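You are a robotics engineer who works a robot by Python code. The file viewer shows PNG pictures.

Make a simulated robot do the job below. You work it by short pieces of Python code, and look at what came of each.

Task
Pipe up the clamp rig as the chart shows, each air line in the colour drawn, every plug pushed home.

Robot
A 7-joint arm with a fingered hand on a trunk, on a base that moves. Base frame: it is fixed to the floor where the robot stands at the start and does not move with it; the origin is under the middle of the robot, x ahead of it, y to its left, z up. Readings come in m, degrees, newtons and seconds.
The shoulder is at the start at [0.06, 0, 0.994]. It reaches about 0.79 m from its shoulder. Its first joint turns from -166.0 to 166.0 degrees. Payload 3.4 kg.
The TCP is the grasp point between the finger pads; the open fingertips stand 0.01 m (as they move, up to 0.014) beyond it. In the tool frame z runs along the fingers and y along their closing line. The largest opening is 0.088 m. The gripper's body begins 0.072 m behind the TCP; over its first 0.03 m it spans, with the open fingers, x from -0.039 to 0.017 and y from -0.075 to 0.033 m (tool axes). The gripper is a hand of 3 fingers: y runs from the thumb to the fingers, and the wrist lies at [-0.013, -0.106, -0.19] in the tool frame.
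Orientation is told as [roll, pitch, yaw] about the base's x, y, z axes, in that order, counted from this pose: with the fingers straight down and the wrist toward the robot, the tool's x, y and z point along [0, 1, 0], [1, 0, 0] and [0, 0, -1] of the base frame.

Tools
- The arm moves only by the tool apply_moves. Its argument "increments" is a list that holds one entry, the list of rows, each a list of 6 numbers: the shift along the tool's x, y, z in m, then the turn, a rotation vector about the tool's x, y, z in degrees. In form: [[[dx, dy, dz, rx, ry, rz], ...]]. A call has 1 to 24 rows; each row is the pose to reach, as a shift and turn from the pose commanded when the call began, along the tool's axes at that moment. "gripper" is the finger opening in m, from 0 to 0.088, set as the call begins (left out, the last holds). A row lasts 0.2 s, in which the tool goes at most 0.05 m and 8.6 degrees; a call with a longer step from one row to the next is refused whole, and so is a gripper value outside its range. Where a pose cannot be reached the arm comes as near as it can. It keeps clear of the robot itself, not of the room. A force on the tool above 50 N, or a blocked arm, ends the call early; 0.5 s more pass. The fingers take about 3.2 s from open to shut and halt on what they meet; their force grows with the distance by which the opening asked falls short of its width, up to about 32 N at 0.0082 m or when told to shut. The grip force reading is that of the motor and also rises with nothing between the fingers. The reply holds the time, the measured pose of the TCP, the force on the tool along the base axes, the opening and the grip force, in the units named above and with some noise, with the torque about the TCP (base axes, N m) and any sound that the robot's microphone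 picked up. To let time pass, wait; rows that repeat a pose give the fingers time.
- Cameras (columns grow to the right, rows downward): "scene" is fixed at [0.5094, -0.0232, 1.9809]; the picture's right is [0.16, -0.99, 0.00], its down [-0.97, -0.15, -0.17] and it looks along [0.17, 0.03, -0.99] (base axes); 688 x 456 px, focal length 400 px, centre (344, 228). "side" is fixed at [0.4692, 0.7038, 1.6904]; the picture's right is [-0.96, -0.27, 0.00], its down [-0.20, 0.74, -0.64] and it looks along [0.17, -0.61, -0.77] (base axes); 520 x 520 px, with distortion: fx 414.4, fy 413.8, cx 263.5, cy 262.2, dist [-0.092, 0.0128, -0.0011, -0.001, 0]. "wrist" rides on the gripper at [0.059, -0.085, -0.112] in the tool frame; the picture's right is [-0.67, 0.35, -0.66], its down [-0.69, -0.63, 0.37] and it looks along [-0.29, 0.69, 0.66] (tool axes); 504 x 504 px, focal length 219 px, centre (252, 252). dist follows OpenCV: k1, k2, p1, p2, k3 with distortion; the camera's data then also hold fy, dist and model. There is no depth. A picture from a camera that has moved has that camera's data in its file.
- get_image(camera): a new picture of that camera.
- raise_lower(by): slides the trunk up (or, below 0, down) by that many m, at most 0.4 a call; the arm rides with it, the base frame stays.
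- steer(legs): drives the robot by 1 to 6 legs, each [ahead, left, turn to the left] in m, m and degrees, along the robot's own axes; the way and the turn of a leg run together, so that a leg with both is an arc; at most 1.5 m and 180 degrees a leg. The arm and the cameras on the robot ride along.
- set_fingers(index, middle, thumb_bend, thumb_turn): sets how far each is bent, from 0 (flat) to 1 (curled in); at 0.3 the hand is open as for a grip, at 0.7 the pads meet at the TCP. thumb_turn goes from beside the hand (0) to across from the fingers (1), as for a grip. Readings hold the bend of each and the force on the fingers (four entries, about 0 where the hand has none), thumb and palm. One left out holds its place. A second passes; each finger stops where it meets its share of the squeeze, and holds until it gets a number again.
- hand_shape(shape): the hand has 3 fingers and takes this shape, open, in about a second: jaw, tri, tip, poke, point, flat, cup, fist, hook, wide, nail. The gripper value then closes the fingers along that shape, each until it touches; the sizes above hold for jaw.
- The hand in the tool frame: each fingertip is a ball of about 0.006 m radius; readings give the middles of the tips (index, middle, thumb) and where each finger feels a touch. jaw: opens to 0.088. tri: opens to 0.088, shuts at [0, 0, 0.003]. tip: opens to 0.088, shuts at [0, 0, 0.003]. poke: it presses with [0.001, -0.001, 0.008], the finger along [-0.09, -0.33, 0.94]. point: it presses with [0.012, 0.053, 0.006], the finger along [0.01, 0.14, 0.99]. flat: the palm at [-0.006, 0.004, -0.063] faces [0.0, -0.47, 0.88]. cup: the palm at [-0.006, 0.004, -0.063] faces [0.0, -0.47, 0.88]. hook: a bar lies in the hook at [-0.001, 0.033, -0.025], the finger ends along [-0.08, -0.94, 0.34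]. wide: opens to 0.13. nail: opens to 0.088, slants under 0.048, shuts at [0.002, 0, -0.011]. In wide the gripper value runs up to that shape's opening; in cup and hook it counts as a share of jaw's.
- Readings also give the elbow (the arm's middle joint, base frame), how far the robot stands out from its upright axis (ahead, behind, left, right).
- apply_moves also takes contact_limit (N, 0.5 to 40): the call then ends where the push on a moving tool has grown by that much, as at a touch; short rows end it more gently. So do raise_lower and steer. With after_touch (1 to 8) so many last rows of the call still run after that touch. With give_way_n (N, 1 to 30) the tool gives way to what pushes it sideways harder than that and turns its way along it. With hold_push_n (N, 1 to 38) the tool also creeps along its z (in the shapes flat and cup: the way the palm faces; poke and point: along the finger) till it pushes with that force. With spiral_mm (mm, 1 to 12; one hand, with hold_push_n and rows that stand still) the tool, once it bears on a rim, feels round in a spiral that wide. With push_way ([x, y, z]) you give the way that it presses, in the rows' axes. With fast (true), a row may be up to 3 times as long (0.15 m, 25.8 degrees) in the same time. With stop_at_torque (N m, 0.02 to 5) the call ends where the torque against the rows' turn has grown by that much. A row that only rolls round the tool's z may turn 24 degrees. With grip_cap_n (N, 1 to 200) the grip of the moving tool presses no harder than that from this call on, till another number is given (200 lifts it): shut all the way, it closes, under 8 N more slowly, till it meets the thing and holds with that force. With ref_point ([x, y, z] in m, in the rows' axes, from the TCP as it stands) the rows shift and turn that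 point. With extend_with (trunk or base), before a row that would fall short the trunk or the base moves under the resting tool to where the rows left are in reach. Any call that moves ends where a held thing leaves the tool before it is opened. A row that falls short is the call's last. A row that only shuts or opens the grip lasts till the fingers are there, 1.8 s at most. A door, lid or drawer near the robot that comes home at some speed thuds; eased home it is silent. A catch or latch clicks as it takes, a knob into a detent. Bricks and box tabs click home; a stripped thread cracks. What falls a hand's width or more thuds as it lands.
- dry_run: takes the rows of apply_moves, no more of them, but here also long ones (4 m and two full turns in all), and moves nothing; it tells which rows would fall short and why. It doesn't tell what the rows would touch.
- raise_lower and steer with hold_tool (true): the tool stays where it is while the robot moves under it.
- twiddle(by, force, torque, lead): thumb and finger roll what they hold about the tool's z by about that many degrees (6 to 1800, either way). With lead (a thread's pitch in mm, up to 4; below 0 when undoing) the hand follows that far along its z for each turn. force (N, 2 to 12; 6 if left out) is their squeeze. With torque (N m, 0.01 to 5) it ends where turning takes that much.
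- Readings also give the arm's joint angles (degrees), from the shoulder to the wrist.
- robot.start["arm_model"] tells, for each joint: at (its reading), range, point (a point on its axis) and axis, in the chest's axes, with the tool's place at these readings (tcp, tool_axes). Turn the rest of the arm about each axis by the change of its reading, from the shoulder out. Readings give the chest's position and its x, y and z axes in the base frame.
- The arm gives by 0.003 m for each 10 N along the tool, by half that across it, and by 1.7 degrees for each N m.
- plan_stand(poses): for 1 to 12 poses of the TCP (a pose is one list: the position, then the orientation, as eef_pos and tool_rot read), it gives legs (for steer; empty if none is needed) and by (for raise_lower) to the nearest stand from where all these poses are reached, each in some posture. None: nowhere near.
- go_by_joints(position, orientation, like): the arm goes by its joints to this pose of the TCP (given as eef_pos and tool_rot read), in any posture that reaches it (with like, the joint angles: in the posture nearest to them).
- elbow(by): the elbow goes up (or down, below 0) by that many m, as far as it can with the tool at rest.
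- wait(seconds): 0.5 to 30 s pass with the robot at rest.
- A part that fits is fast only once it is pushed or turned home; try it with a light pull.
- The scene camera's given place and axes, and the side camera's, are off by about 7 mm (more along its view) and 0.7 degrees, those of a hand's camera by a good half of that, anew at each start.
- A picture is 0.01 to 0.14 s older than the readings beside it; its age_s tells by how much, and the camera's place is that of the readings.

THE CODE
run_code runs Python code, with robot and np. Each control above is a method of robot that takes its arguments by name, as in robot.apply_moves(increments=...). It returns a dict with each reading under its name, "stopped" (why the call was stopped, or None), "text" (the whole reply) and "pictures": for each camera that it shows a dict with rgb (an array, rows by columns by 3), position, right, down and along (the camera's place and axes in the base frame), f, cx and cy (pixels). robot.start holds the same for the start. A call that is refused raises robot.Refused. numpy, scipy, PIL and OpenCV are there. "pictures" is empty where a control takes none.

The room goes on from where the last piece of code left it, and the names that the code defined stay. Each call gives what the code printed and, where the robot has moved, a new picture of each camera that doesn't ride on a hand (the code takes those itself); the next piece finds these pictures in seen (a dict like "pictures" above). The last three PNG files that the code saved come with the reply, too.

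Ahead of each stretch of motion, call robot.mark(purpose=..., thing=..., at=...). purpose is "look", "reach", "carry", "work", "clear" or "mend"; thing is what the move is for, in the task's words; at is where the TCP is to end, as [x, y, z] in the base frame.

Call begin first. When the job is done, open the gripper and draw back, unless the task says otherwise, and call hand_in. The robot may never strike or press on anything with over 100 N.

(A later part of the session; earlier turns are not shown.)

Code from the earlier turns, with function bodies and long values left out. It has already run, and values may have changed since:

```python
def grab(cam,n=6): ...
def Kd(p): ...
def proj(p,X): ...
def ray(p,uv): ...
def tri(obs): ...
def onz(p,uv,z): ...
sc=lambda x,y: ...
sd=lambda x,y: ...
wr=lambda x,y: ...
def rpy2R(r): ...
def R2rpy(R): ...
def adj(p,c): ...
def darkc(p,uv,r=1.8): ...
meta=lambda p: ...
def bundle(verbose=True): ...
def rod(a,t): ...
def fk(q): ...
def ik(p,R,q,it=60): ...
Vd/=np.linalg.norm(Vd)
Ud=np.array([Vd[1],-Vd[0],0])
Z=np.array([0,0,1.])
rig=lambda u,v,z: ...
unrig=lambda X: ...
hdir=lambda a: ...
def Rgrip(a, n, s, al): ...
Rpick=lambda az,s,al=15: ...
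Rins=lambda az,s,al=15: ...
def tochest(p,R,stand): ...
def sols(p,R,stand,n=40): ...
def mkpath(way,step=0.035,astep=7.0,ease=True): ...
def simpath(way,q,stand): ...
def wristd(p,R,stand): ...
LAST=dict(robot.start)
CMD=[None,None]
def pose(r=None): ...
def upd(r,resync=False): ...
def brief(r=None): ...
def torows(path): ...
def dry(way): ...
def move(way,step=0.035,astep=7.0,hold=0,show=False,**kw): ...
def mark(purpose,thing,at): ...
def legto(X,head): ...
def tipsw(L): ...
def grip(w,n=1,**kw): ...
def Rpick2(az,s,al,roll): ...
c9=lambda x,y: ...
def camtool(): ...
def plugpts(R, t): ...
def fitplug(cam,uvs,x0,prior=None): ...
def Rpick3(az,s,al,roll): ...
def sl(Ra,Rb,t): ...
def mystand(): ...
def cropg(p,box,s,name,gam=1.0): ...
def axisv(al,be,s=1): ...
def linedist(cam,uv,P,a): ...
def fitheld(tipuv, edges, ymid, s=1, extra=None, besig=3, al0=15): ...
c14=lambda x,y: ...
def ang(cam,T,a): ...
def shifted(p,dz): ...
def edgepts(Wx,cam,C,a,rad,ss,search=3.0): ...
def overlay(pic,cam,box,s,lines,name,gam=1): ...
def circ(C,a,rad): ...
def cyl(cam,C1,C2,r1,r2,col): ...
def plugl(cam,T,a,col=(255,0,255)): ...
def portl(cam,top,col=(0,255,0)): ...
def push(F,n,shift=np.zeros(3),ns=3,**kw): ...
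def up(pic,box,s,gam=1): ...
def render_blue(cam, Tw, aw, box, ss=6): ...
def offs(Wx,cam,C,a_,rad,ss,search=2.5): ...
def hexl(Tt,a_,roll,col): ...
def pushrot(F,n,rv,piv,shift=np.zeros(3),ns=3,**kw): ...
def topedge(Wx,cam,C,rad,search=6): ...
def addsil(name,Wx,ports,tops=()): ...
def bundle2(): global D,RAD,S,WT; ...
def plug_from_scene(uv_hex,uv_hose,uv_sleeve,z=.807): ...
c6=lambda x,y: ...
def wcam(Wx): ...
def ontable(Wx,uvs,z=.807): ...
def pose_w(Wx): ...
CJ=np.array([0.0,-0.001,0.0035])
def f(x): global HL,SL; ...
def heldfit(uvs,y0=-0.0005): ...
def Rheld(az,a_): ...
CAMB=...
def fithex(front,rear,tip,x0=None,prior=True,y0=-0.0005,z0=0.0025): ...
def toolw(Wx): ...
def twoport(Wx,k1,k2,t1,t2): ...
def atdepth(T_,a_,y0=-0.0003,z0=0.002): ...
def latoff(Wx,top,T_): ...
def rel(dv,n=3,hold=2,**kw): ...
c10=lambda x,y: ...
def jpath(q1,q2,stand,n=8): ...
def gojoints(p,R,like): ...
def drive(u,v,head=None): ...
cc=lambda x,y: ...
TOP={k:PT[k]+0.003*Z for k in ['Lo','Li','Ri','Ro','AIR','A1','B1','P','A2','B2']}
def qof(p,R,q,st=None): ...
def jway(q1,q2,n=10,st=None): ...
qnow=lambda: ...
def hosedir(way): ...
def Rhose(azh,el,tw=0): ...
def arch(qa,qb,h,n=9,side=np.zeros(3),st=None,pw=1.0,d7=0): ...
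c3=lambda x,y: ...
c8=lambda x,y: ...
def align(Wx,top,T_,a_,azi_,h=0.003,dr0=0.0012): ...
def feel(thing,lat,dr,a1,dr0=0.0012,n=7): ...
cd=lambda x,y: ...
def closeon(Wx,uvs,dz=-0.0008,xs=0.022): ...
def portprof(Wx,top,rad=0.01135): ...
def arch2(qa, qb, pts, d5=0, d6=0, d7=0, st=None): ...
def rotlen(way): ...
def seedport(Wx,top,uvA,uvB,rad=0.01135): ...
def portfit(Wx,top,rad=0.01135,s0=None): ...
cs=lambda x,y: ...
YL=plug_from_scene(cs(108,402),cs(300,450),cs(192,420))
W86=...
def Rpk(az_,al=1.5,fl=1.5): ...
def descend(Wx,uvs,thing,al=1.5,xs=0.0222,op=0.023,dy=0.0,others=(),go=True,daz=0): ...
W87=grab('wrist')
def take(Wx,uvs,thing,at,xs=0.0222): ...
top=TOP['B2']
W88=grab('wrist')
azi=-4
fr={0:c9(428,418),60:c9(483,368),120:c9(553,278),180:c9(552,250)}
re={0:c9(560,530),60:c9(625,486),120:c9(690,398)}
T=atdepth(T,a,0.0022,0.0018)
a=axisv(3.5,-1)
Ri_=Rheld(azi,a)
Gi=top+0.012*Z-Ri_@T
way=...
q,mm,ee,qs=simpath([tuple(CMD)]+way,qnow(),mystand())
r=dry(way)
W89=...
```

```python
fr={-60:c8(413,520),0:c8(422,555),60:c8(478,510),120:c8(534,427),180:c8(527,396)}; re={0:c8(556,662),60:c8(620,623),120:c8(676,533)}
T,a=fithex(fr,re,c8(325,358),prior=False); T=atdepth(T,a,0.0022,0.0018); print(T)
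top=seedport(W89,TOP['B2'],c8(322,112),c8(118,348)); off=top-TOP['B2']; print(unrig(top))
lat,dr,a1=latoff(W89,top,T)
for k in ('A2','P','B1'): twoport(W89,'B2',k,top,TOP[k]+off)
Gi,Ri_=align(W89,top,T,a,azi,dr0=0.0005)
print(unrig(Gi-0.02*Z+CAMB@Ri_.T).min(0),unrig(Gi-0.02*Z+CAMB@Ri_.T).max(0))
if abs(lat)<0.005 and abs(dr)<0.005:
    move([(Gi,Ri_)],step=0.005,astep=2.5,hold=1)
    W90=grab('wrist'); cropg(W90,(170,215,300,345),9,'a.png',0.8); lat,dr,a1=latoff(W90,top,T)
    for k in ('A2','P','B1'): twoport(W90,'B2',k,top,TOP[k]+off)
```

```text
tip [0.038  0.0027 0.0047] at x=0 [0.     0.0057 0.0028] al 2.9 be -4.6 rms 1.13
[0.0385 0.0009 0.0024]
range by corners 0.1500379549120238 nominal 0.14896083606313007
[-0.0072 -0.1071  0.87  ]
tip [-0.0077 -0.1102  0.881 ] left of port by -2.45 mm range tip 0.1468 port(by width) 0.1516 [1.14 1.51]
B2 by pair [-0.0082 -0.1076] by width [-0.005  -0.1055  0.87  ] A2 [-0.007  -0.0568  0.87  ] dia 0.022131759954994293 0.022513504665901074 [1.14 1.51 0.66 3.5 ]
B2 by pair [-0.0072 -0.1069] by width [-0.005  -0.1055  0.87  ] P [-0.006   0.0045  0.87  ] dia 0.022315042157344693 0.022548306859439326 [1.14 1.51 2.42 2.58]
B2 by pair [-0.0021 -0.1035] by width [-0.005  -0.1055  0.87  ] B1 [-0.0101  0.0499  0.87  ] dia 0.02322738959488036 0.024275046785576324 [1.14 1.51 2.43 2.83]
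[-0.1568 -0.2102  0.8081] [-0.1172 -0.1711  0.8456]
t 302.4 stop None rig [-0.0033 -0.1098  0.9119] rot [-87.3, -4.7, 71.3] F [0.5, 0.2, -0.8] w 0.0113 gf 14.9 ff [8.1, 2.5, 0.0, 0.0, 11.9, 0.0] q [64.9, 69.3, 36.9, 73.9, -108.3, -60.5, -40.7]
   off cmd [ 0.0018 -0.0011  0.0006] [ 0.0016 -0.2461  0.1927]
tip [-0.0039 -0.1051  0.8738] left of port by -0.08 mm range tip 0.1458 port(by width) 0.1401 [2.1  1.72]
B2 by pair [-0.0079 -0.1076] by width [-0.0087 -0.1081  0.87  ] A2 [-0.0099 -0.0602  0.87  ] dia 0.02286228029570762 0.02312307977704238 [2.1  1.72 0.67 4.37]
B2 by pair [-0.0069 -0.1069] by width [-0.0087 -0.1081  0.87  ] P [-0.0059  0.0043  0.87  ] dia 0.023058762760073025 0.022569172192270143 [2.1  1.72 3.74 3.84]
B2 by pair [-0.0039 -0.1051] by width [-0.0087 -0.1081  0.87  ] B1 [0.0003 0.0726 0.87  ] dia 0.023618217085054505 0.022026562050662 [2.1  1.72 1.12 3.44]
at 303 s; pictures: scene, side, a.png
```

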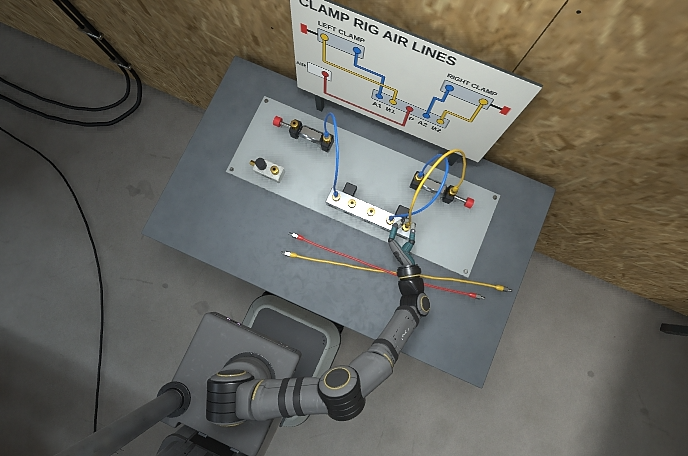

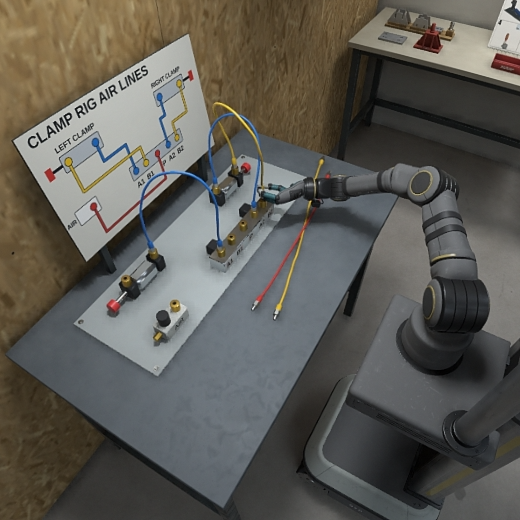

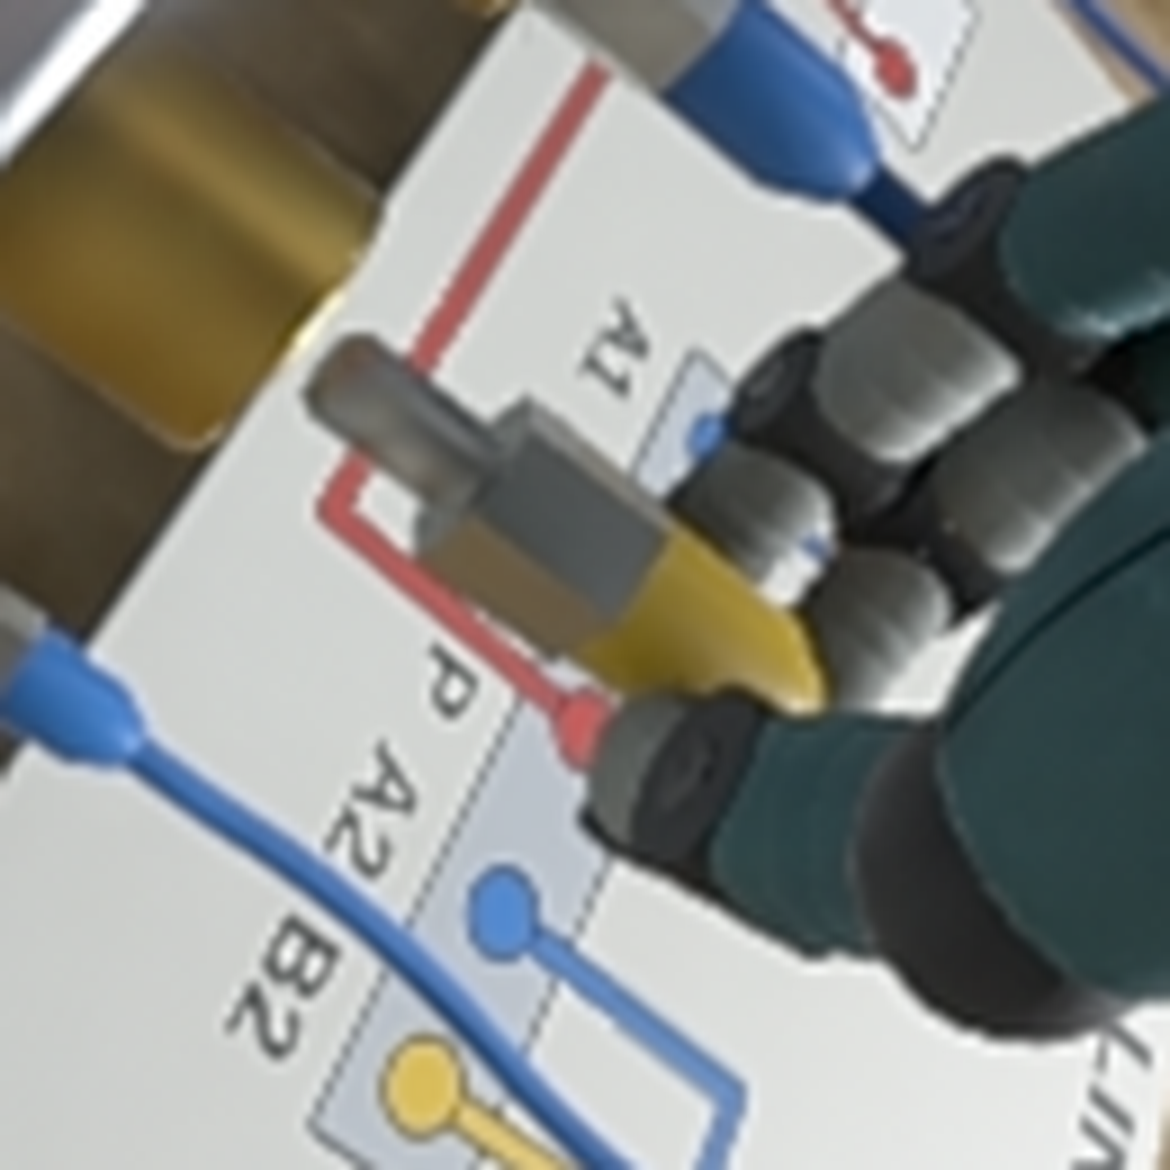

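```python
def tipz():
    Wx=grab('wrist',2); p_,R_=toolw(Wx); z_=((p_+R_@T)[2]+(pose()[0]+R_@T)[2])/2; print('tip z',z_); return z_
dz=feel('yellow air line, plug into B2',lat,0.0026,a1,dr0=0.0,n=8)
if tipz()<top[2]-0.0025: 
    p,R=CMD; pushrot(21,12,np.radians(1.5)*hdir(a1+90),p+R@(T*0.5),grip_cap_n=26)
W91=grab('wrist'); cropg(W91,(170,215,300,345),9,'a.png',0.8); latoff(W91,top,T); twoport(W91,'B2','P',top,TOP['P']+off); print(LAST['fingertips'],LAST['torque'])
```

```text
t 304.6 stop None rig [-0.0065 -0.1108  0.9053] rot [-87.3, -4.7, 71.3] F [0.2, -0.5, 3.1] w 0.0113 gf 15.6 ff [7.9, 2.8, 0.1, 0.0, 12.2, 0.0] q [64.9, 70.5, 36.5, 73.5, -108.3, -61.1, -41.5]
  meanF [0.19, 0.3, 0.83] touch [[0.006, 0.0088, 0.0023], [-0.0065, 0.0074, 0.0019], [-0.0001, -0.0052, 0.0019]] | []
sank 0.00660000000000005
tip z 0.8667662527787796
t 307.3 stop None rig [-0.0058 -0.1101  0.8933] rot [-86.9, -4.1, 71.4] F [1.0, 3.4, 18.6] w 0.0081 gf 26.0 ff [15.2, 12.2, 0.1, 0.0, 22.5, 0.1] q [63.8, 71.9, 35.5, 72.0, -108.6, -61.2, -41.6]
  meanF [0.27, 1.81, 15.08] touch [[0.0055, 0.0079, 0.0031], [-0.0094, 0.0094, 0.0029], [-0.0052, -0.0037, 0.0011]] | []
tip [-0.0058 -0.1048  0.855 ] left of port by 1.53 mm range tip 0.1460 port(by width) 0.1475 [6.39 9.78]
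B2 by pair [-0.0065 -0.1071] by width [-0.0037 -0.1054  0.87  ] P [-0.0051  0.0047  0.87  ] dia 0.02219153479702912 0.022499788588162234 [6.39 9.78 7.41 3.81]
[[0.0068, 0.0114, 0.0032], [-0.01, 0.0117, 0.0036], [-0.0059, -0.0069, 0.0017]] [0.13, -0.12, 0.03]
at 307 s; pictures: scene, side, a.png
```

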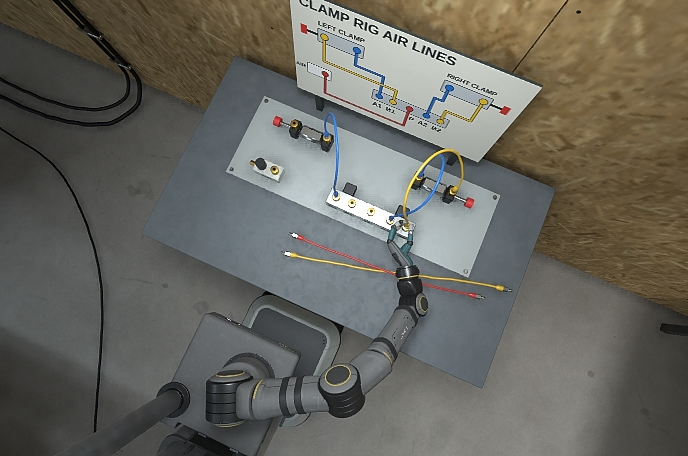

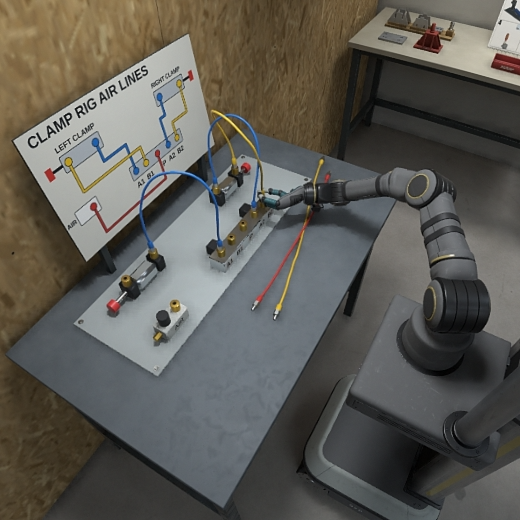

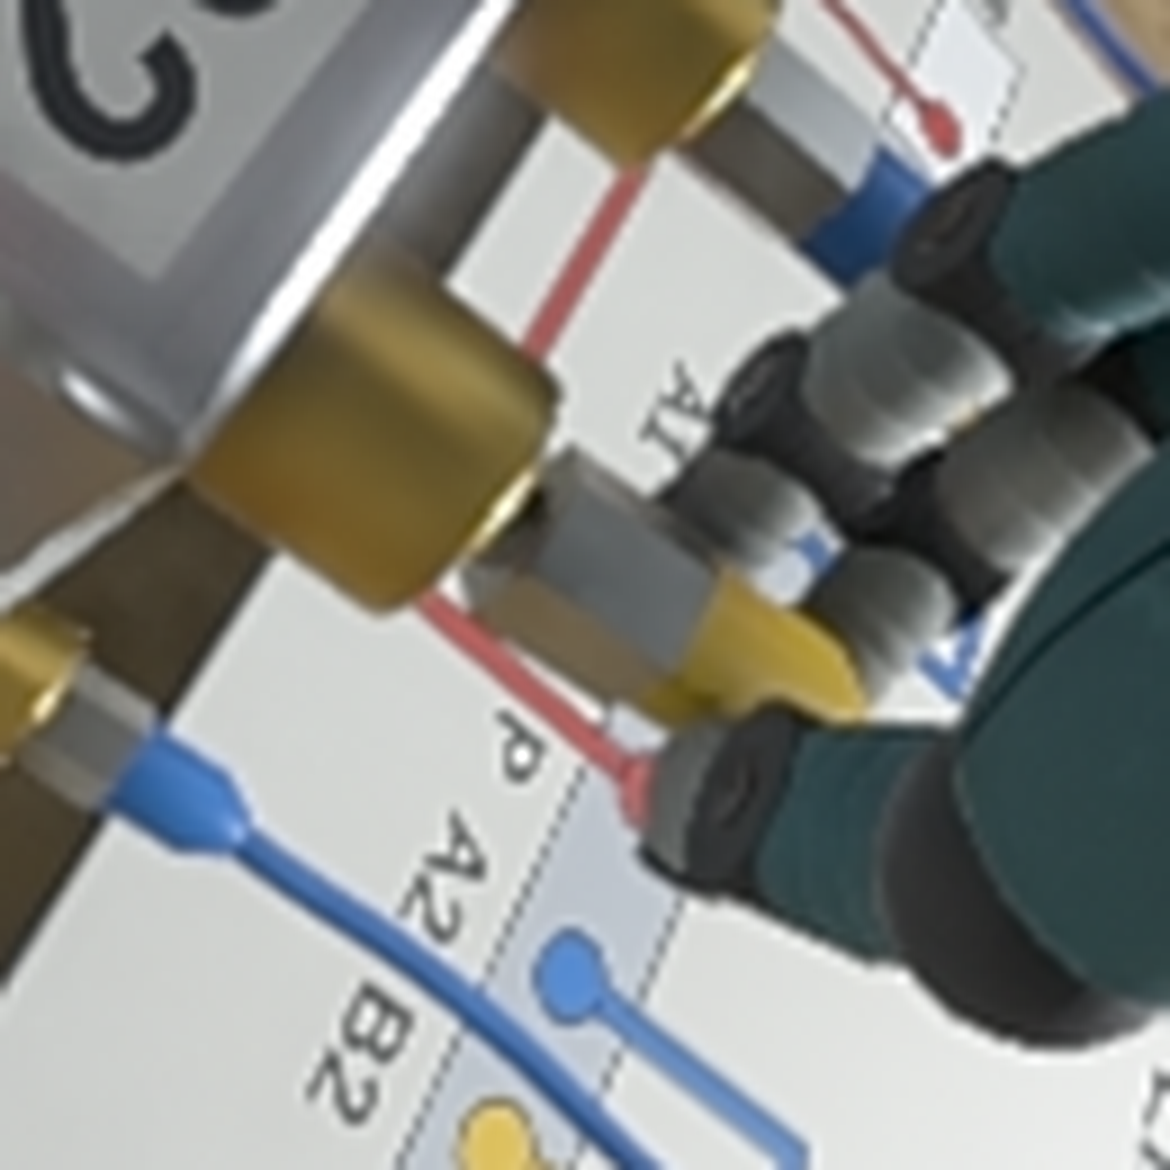

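```python
p,R=CMD; pushrot(25,5,np.radians(1.0)*hdir(azi+90),p,shift=np.array([0.0004,0.0018,0]),ns=2,grip_cap_n=30)
W92=grab('wrist'); cropg(W92,(170,215,300,345),9,'a.png',0.8); print(LAST['fingertips'],LAST['torque']); p,R=pose(); print(unrig(p+CAMB@R.T).min(0))
```

```text
t 308.5 stop None rig [-0.0058 -0.1098  0.8905] rot [-85.8, -4.4, 71.1] F [0.7, 0.8, 22.3] w 0.006 gf 29.8 ff [17.2, 13.5, 0.1, 0.0, 27.8, 0.1] q [63.6, 71.5, 35.1, 72.4, -108.5, -60.5, -41.0]
  meanF [0.44, 0.74, 20.69] touch [[0.0054, 0.0073, 0.0025], [-0.0105, 0.0096, 0.0036], [-0.0066, -0.0051, 0.0012]] | []
[[0.0038, 0.0109, 0.0034], [-0.0112, 0.0131, 0.0045], [-0.0075, -0.0074, 0.0019]] [0.21, -0.13, 0.0]
[-0.1586 -0.2112  0.8106]
at 309 s; pictures: scene, side, a.png
```

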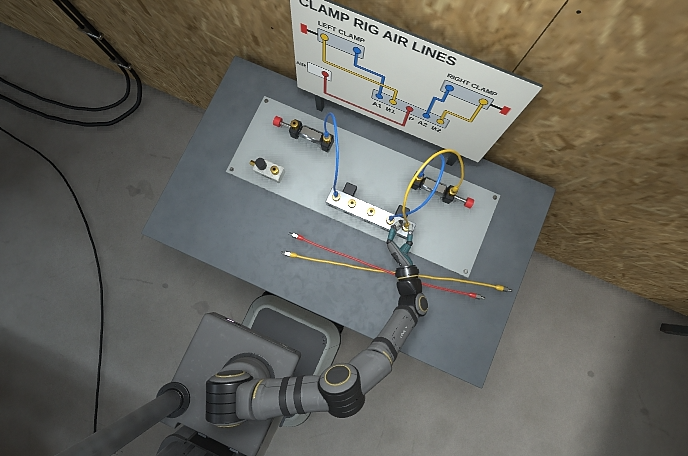

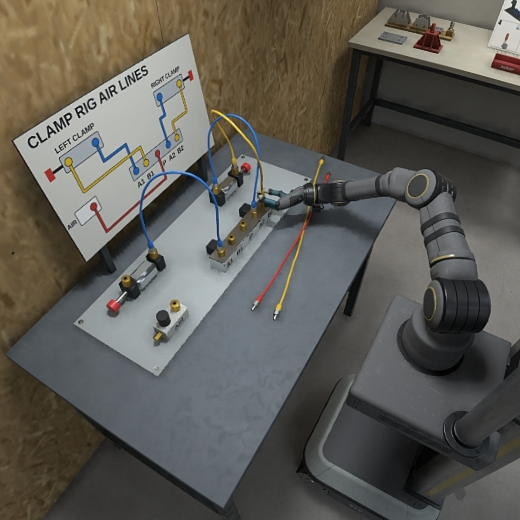

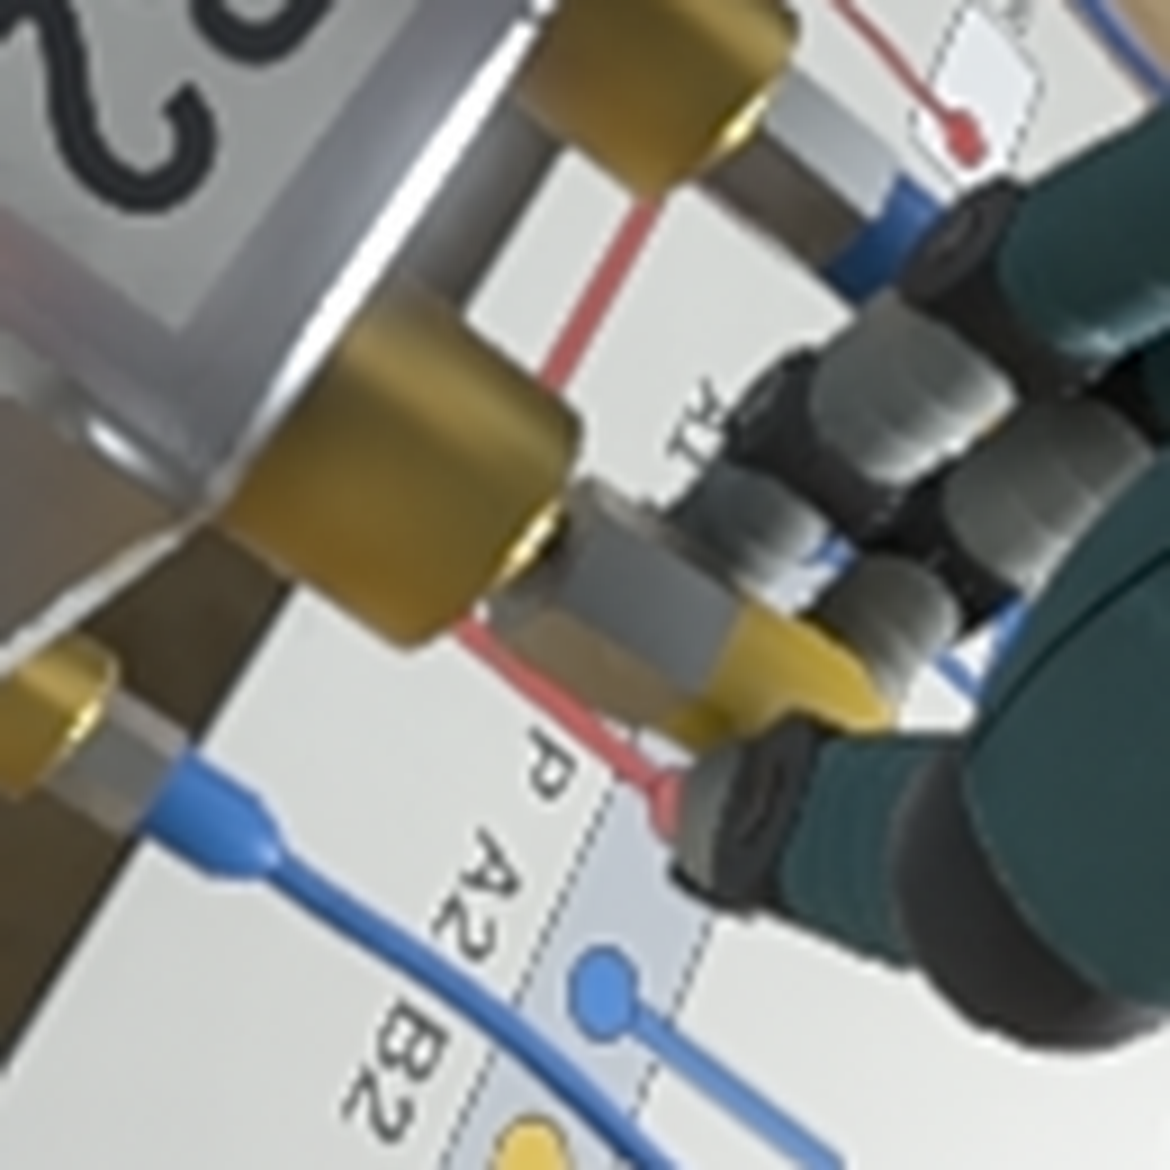

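```python
p,R=CMD; pushrot(26,5,np.radians(0.5)*hdir(azi+90),p,shift=np.array([-0.0005,-0.0022,0]),ns=2,grip_cap_n=30)
W93=grab('wrist'); cropg(W93,(170,215,300,345),9,'a.png',0.8); print(LAST['fingertips'],LAST['torque']); p,R=pose(); print(unrig(p+CAMB@R.T).min(0))
```

```text
t 310.0 stop None rig [-0.006  -0.1094  0.8814] rot [-85.2, -4.0, 71.3] F [0.6, 2.8, 15.5] w 0.0059 gf 29.9 ff [18.1, 11.5, 0.0, 0.0, 27.6, 0.1] q [63.0, 72.4, 34.4, 71.3, -109.0, -60.8, -40.5]
  meanF [0.43, 3.18, 14.84] touch [[0.0047, 0.008, 0.0025], [-0.0111, 0.0103, 0.0039], [-0.0078, -0.0047, 0.0004]] | []
[[0.0038, 0.0109, 0.0034], [-0.0099, 0.0134, 0.0044], [-0.0075, -0.0074, 0.0019]] [0.19, -0.16, 0.0]
[-0.1591 -0.2118  0.8035]
at 310 s; pictures: scene, side, a.png
```

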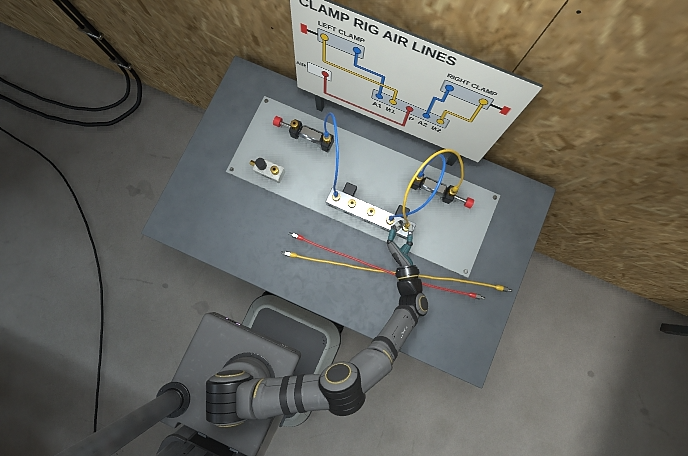

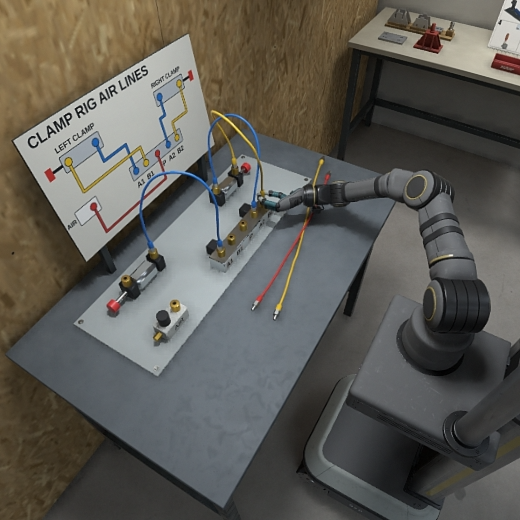

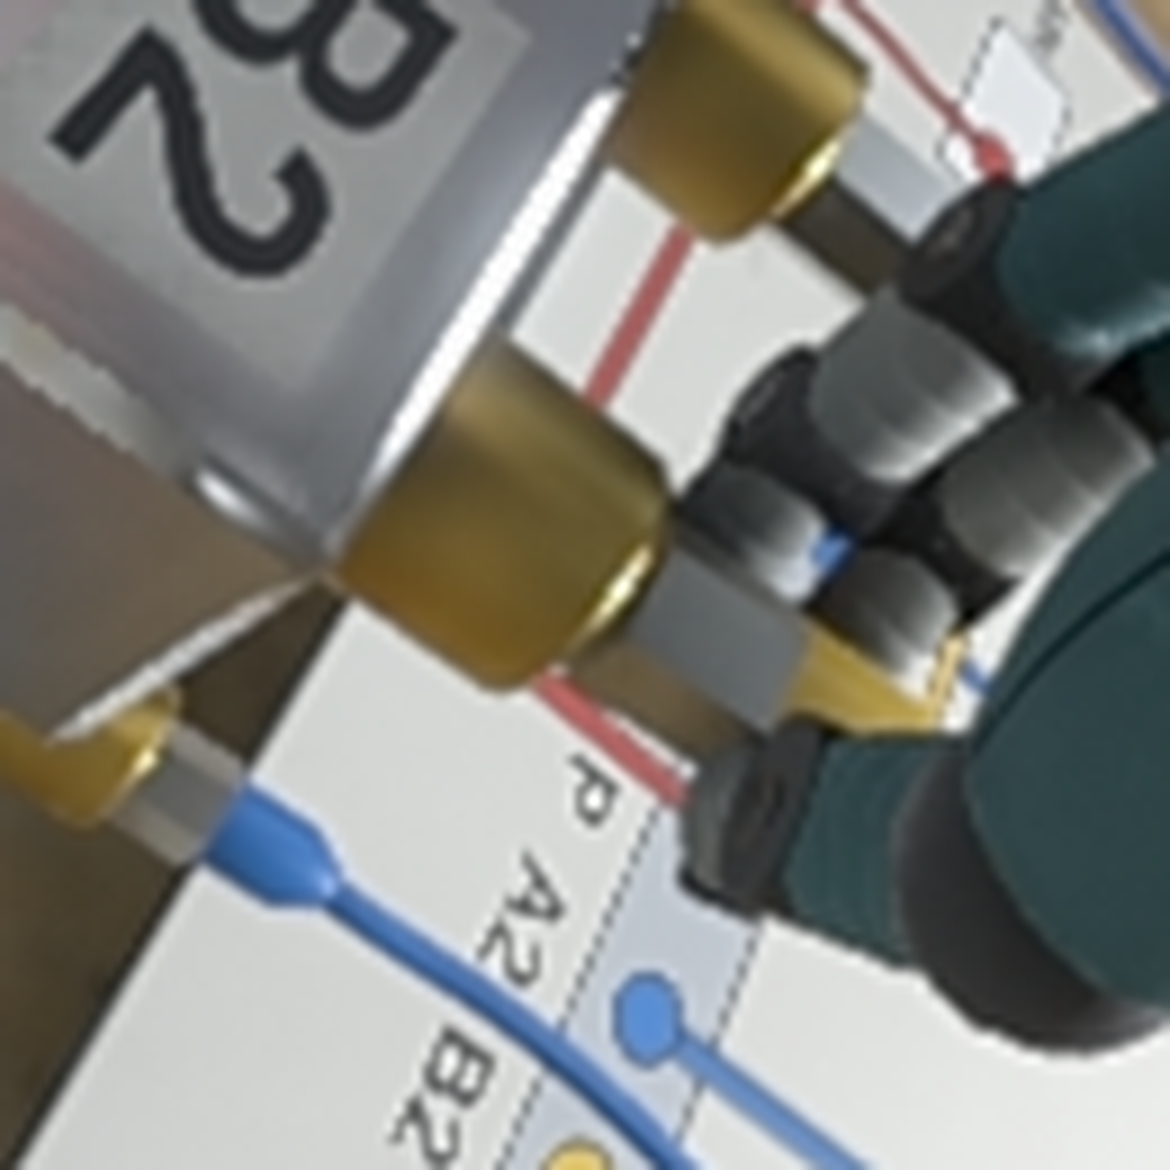

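```python
p,R=pose(); axis_xy=p+R@np.array([0,0.0025,0.0025])
mark('mend','yellow air line, plug into B2',p+0.018*Z)
rel(0.012*Z,n=2,hold=0)
grip(0.02,1,grip_cap_n=10)
W94=grab('wrist'); CMD[:]=pose_w(W94),pose()[1]
Rn=Rheld(azi,axisv(3,2)); Gn=axis_xy-Rn@np.array([0,0.0,0.001]); Gn[2]=top[2]+0.002+0.0265
move([(Gn,Rn)],step=0.007,astep=3,hold=1)
W95=grab('wrist'); cropg(W95,(170,215,300,345),9,'a.png',0.8); twoport(W95,'B2','P',top,TOP['P']+off); print(LAST['fingertips'])
```

```text
t 310.9 stop None rig [-0.007  -0.1116  0.8839] rot [-84.4, -3.7, 71.2] F [-1.6, 4.0, -5.4] w 0.0059 gf 29.9 ff [19.1, 11.8, 0.0, 0.0, 28.0, 0.1] q [63.2, 70.9, 34.2, 72.4, -108.9, -60.3, -39.9]
  meanF None []
t 313.1 stop None rig [-0.0071 -0.1119  0.8837] rot [-84.4, -3.7, 71.2] F [0.0, -0.7, 0.4] w 0.0225 gf 0.0 ff [0.0, 0.1, 0.0, 0.0, 0.0, 0.1] q [63.2, 71.0, 34.1, 72.4, -108.8, -60.3, -40.0]
  tips [[0.0049, 0.0152, 0.003], [-0.0098, 0.0153, 0.0031], [-0.0013, -0.018, 0.0022]] touch None
t 314.4 stop None rig [-0.0025 -0.1077  0.9012] rot [-87.0, 1.9, 71.2] F [-0.1, 0.4, -0.2] w 0.0221 gf 0.1 ff [0.0, 0.0, 0.0, 0.0, 0.0, 0.0] q [63.5, 67.8, 34.7, 75.1, -108.5, -58.3, -45.2]
   off cmd [ 0.0016 -0.0011  0.0027] [ 0.0947 -0.032  -0.2296]
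B2 by pair [-0.007  -0.1074] by width [-0.0095 -0.109   0.87  ] P [-0.0075  0.0015  0.87  ] dia 0.023169838844261704 0.02284220231597457 [2.09 0.74 3.57 4.54]
[[0.0049, 0.0152, 0.003], [-0.0098, 0.0153, 0.0031], [0.0005, -0.0174, 0.0013]]
at 314 s; pictures: scene, side, a.png
```

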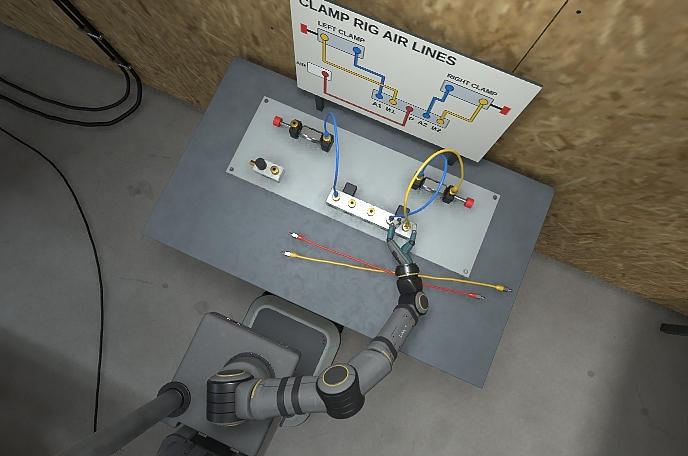

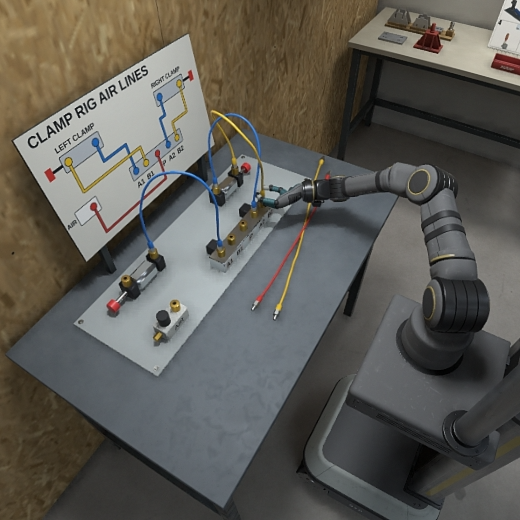

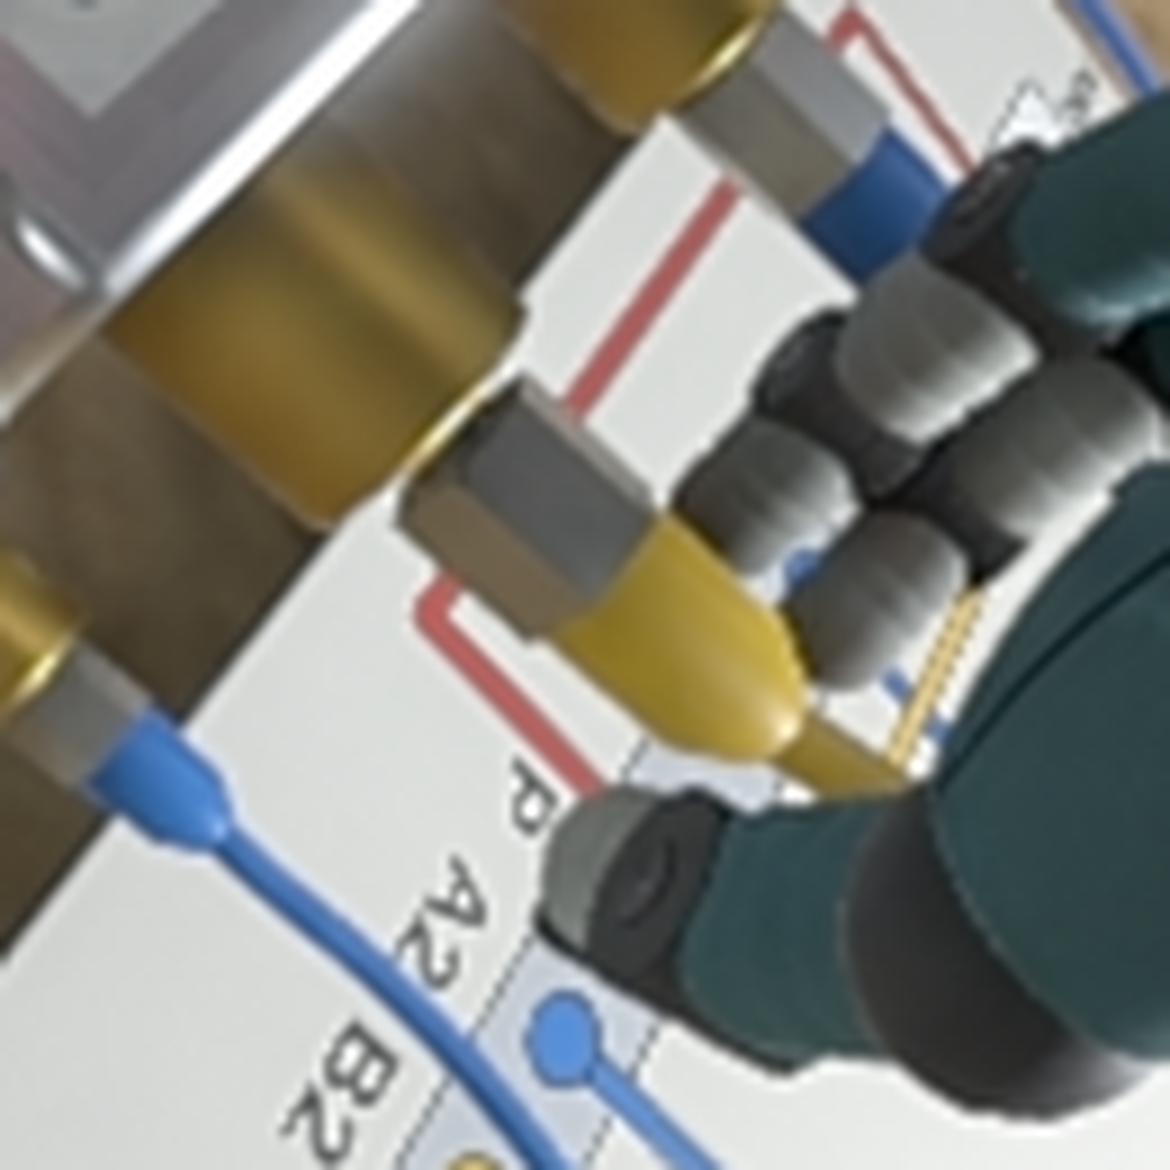

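```python
fr={-60:c8(398,487),0:c8(397,525),60:c8(460,478),120:c8(520,400),180:c8(521,370)}; re={0:c8(527,642),60:c8(592,603),120:c8(655,518)}
T2,a2=fithex(fr,re,None,prior=False)
p,R=toolw(W95); X=rig(-0.007,-0.1074,p[2])+0.001*hdir(33); c_=R.T@(X-p); print('axis in tool',c_)
T2=atdepth(T2,a2,c_[1],c_[2]); print(T2, 'shoulder x',T2[0]-0.014)
if 0.0235<T2[0]-0.014<0.029 and abs(c_[1])<0.003 and abs(c_[2])<0.004:
    CMD[0]=pose_w(W95)
    rel(R@np.array([0,c_[1]+0.0005,c_[2]-0.0005]),n=1,hold=2,gripper=0.0,grip_cap_n=30); print(LAST['fingertips'],LAST.get('touch'),LAST['torque'])
    mark('work','yellow air line, plug into B2',CMD[0]-0.008*Z)
    push(27,8)
    W96=grab('wrist'); cropg(W96,(170,215,300,345),9,'a.png',0.8); print(LAST['fingertips'],LAST['torque'])
```

```text
tip [0.0399 0.0055 0.0054] at x=0 [0.     0.0059 0.0044] al 1.4 be -0.6 rms 0.61
axis in tool [ 0.      0.0005 -0.0013]
[ 0.041   0.0007 -0.0008] shoulder x 0.027007458554254862
t 315.7 stop None rig [-0.0058 -0.1073  0.9015] rot [-87.0, 1.9, 71.2] F [0.2, 0.9, 0.6] w 0.0075 gf 14.9 ff [0.1, 0.1, 0.1, 0.0, 1.7, 0.0] q [63.7, 67.6, 34.8, 75.8, -108.3, -58.1, -45.7]
  meanF [-0.18, 0.14, 0.4] []
[[0.0056, 0.0098, 0.0033], [-0.0106, 0.0032, 0.0038], [-0.0016, -0.0163, 0.0019]] [None, None, [0.001, -0.0113, 0.0031]] [-0.02, 0.01, 0.0]
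t 317.5 stop None rig [-0.005  -0.106   0.8948] rot [-87.8, 1.6, 71.2] F [0.8, 1.0, 25.1] w 0.0001 gf 29.9 ff [20.5, 12.1, 0.0, 0.1, 27.5, 0.0] q [63.2, 69.5, 34.5, 74.2, -108.2, -58.9, -46.6]
  meanF [0.11, 0.84, 15.26] touch [[0.0051, 0.004, 0.0027], [-0.008, 0.0009, 0.0027], [-0.0042, -0.0097, 0.0015]] | ['heard: snap']
[[0.0052, 0.0073, 0.0043], [-0.0099, 0.0022, 0.0047], [-0.005, -0.0116, 0.0025]] [0.12, -0.06, 0.02]
at 318 s; pictures: scene, side, a.png
```

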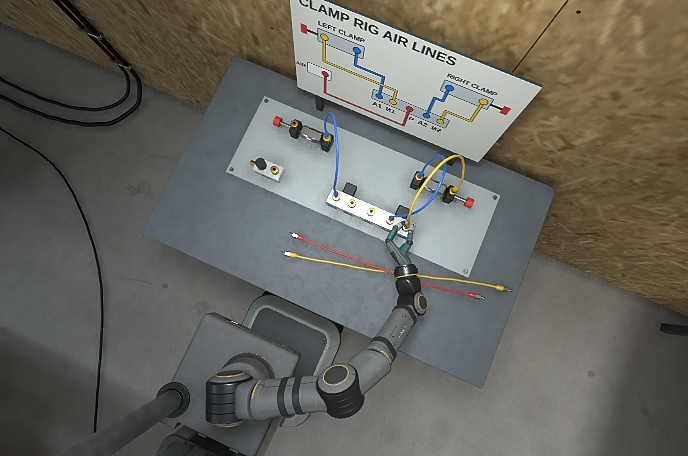

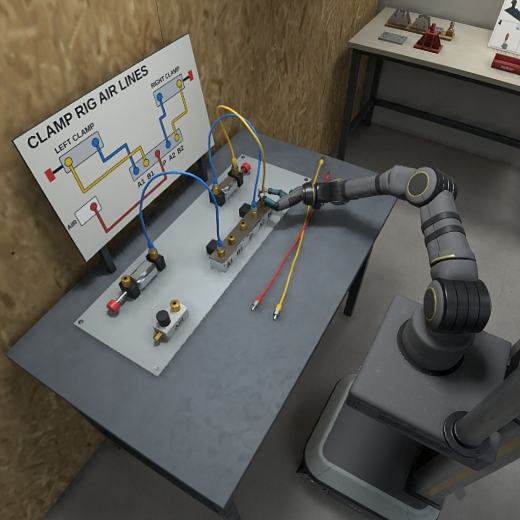

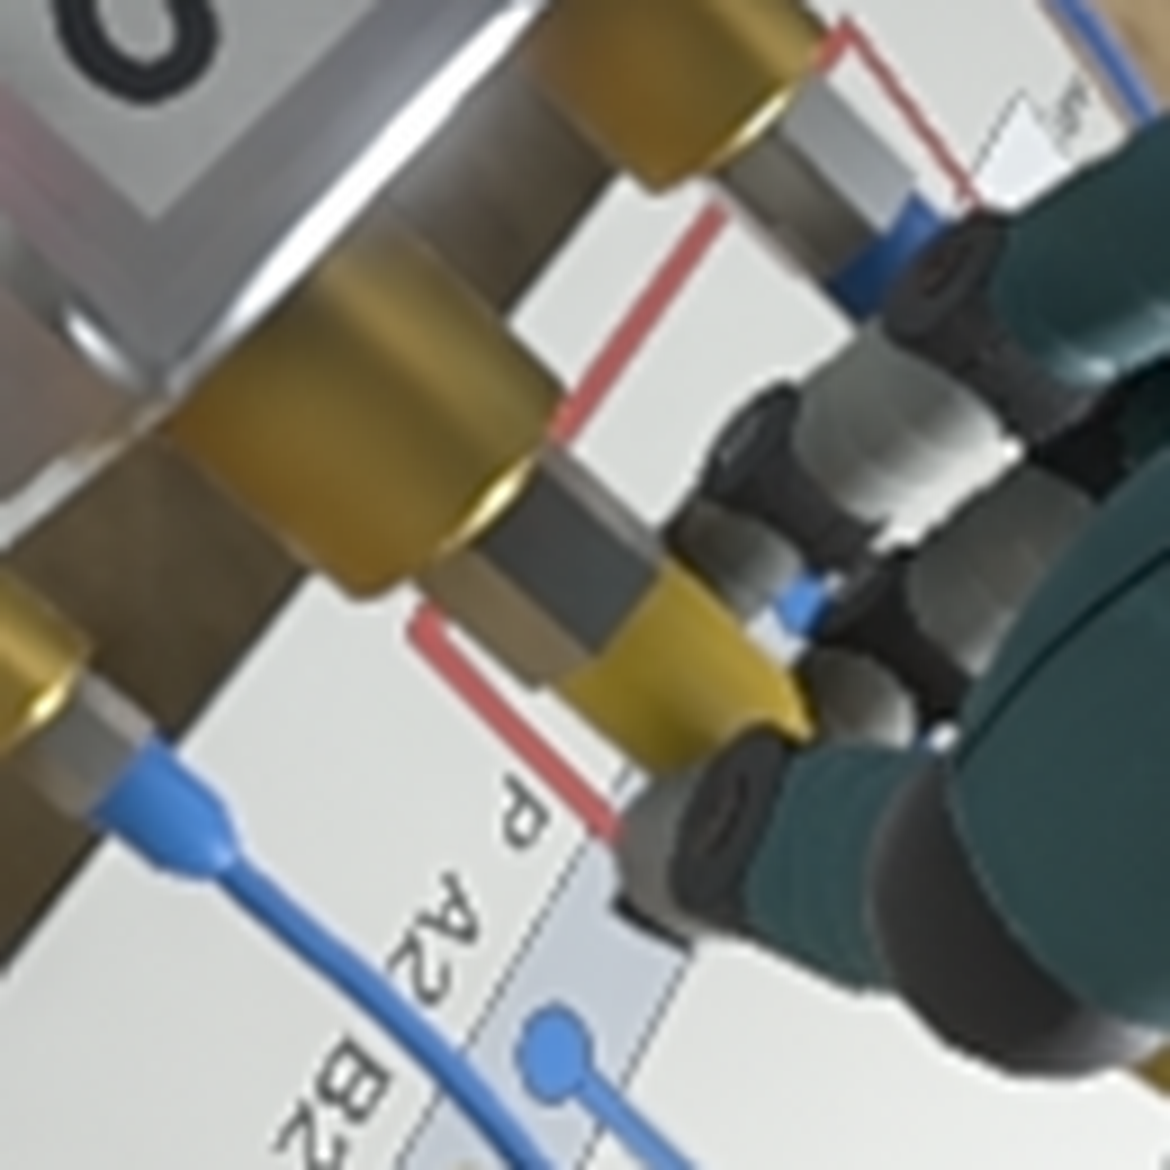

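```python
mark('work','yellow air line, light pull at B2',CMD[0]+0.005*Z)
rel(0.0165*Z)
W97=grab('wrist'); cropg(W97,(170,215,300,345),9,'b.png',0.8)
sh,az=YL
Rg=Rpk(az); G=sh-.022*hdir(az)-Rg@CJ; G[2]=0.8115; H=G+0.035*Z
CMD[0]=pose()[0]+0.0*Z; p,R=CMD
B=p-0.04*hdir(azi)+0.015*Z
way=[(B,R),(rig(-0.12,-0.06,0.935),sl(R,Rg,0.3)),(rig(-0.19,0.10,0.915),sl(R,Rg,0.85)),(H+0.02*Z-0.01*Vd,Rg),(H,Rg)]
q,mm,ee,qs=simpath([tuple(CMD)]+way,qnow(),mystand()); print(qs[::2].round(),q.round(),mm,ee); r=dry(way); print(r['text']); hosedir(way)
```

```text
t 318.8 stop None rig [-0.0048 -0.1072  0.8976] rot [-86.7, 1.6, 71.3] F [-0.5, 2.2, -1.1] w 0.0001 gf 30.3 ff [21.3, 1.3, 0.0, 0.0, 23.4, 0.0] q [63.5, 67.6, 34.3, 75.8, -107.9, -58.4, -45.7]
  meanF [-0.26, 2.41, -0.74] []
[[  71.   60.   36.   89. -106.  -59.  -50.]
 [  78.   47.   39.  108.  -97.  -53.  -46.]
 [  83.   37.   43.  120.  -87.  -47.  -40.]
 [  84.   27.   47.  129.  -76.  -42.  -32.]
 [  85.   16.   53.  136.  -67.  -36.  -20.]
 [  85.    5.   59.  140.  -63.  -30.   -1.]
 [  81.   -5.   63.  142.  -69.  -25.   27.]
 [  75.  -10.   64.  141.  -85.  -20.   62.]
 [  74.    2.   72.  141. -107.   -6.   95.]] [  66.   22.   70.  141. -111.   12.   94.] 5.244473496744547 0.0001652774587545821
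every row is in reach
fingertips at the last pose, as now bent (base frame): [[0.598, 0.149, 0.846], [0.589, 0.134, 0.845], [0.579, 0.141, 0.848]]
[-0.045 -0.104  0.913] hose az 30.0 el 86.0 camz 0.841
[-0.12  -0.06   0.935] hose az -45.0 el 60.0 camz 0.903
[-0.19   0.1    0.915] hose az -71.0 el 10.0 camz 0.994
[-0.207  0.152  0.866] hose az -80.0 el -1.0 camz 0.973
[-0.207  0.162  0.846] hose az -80.0 el -1.0 camz 0.953
at 319 s; pictures: scene, side, b.png
```

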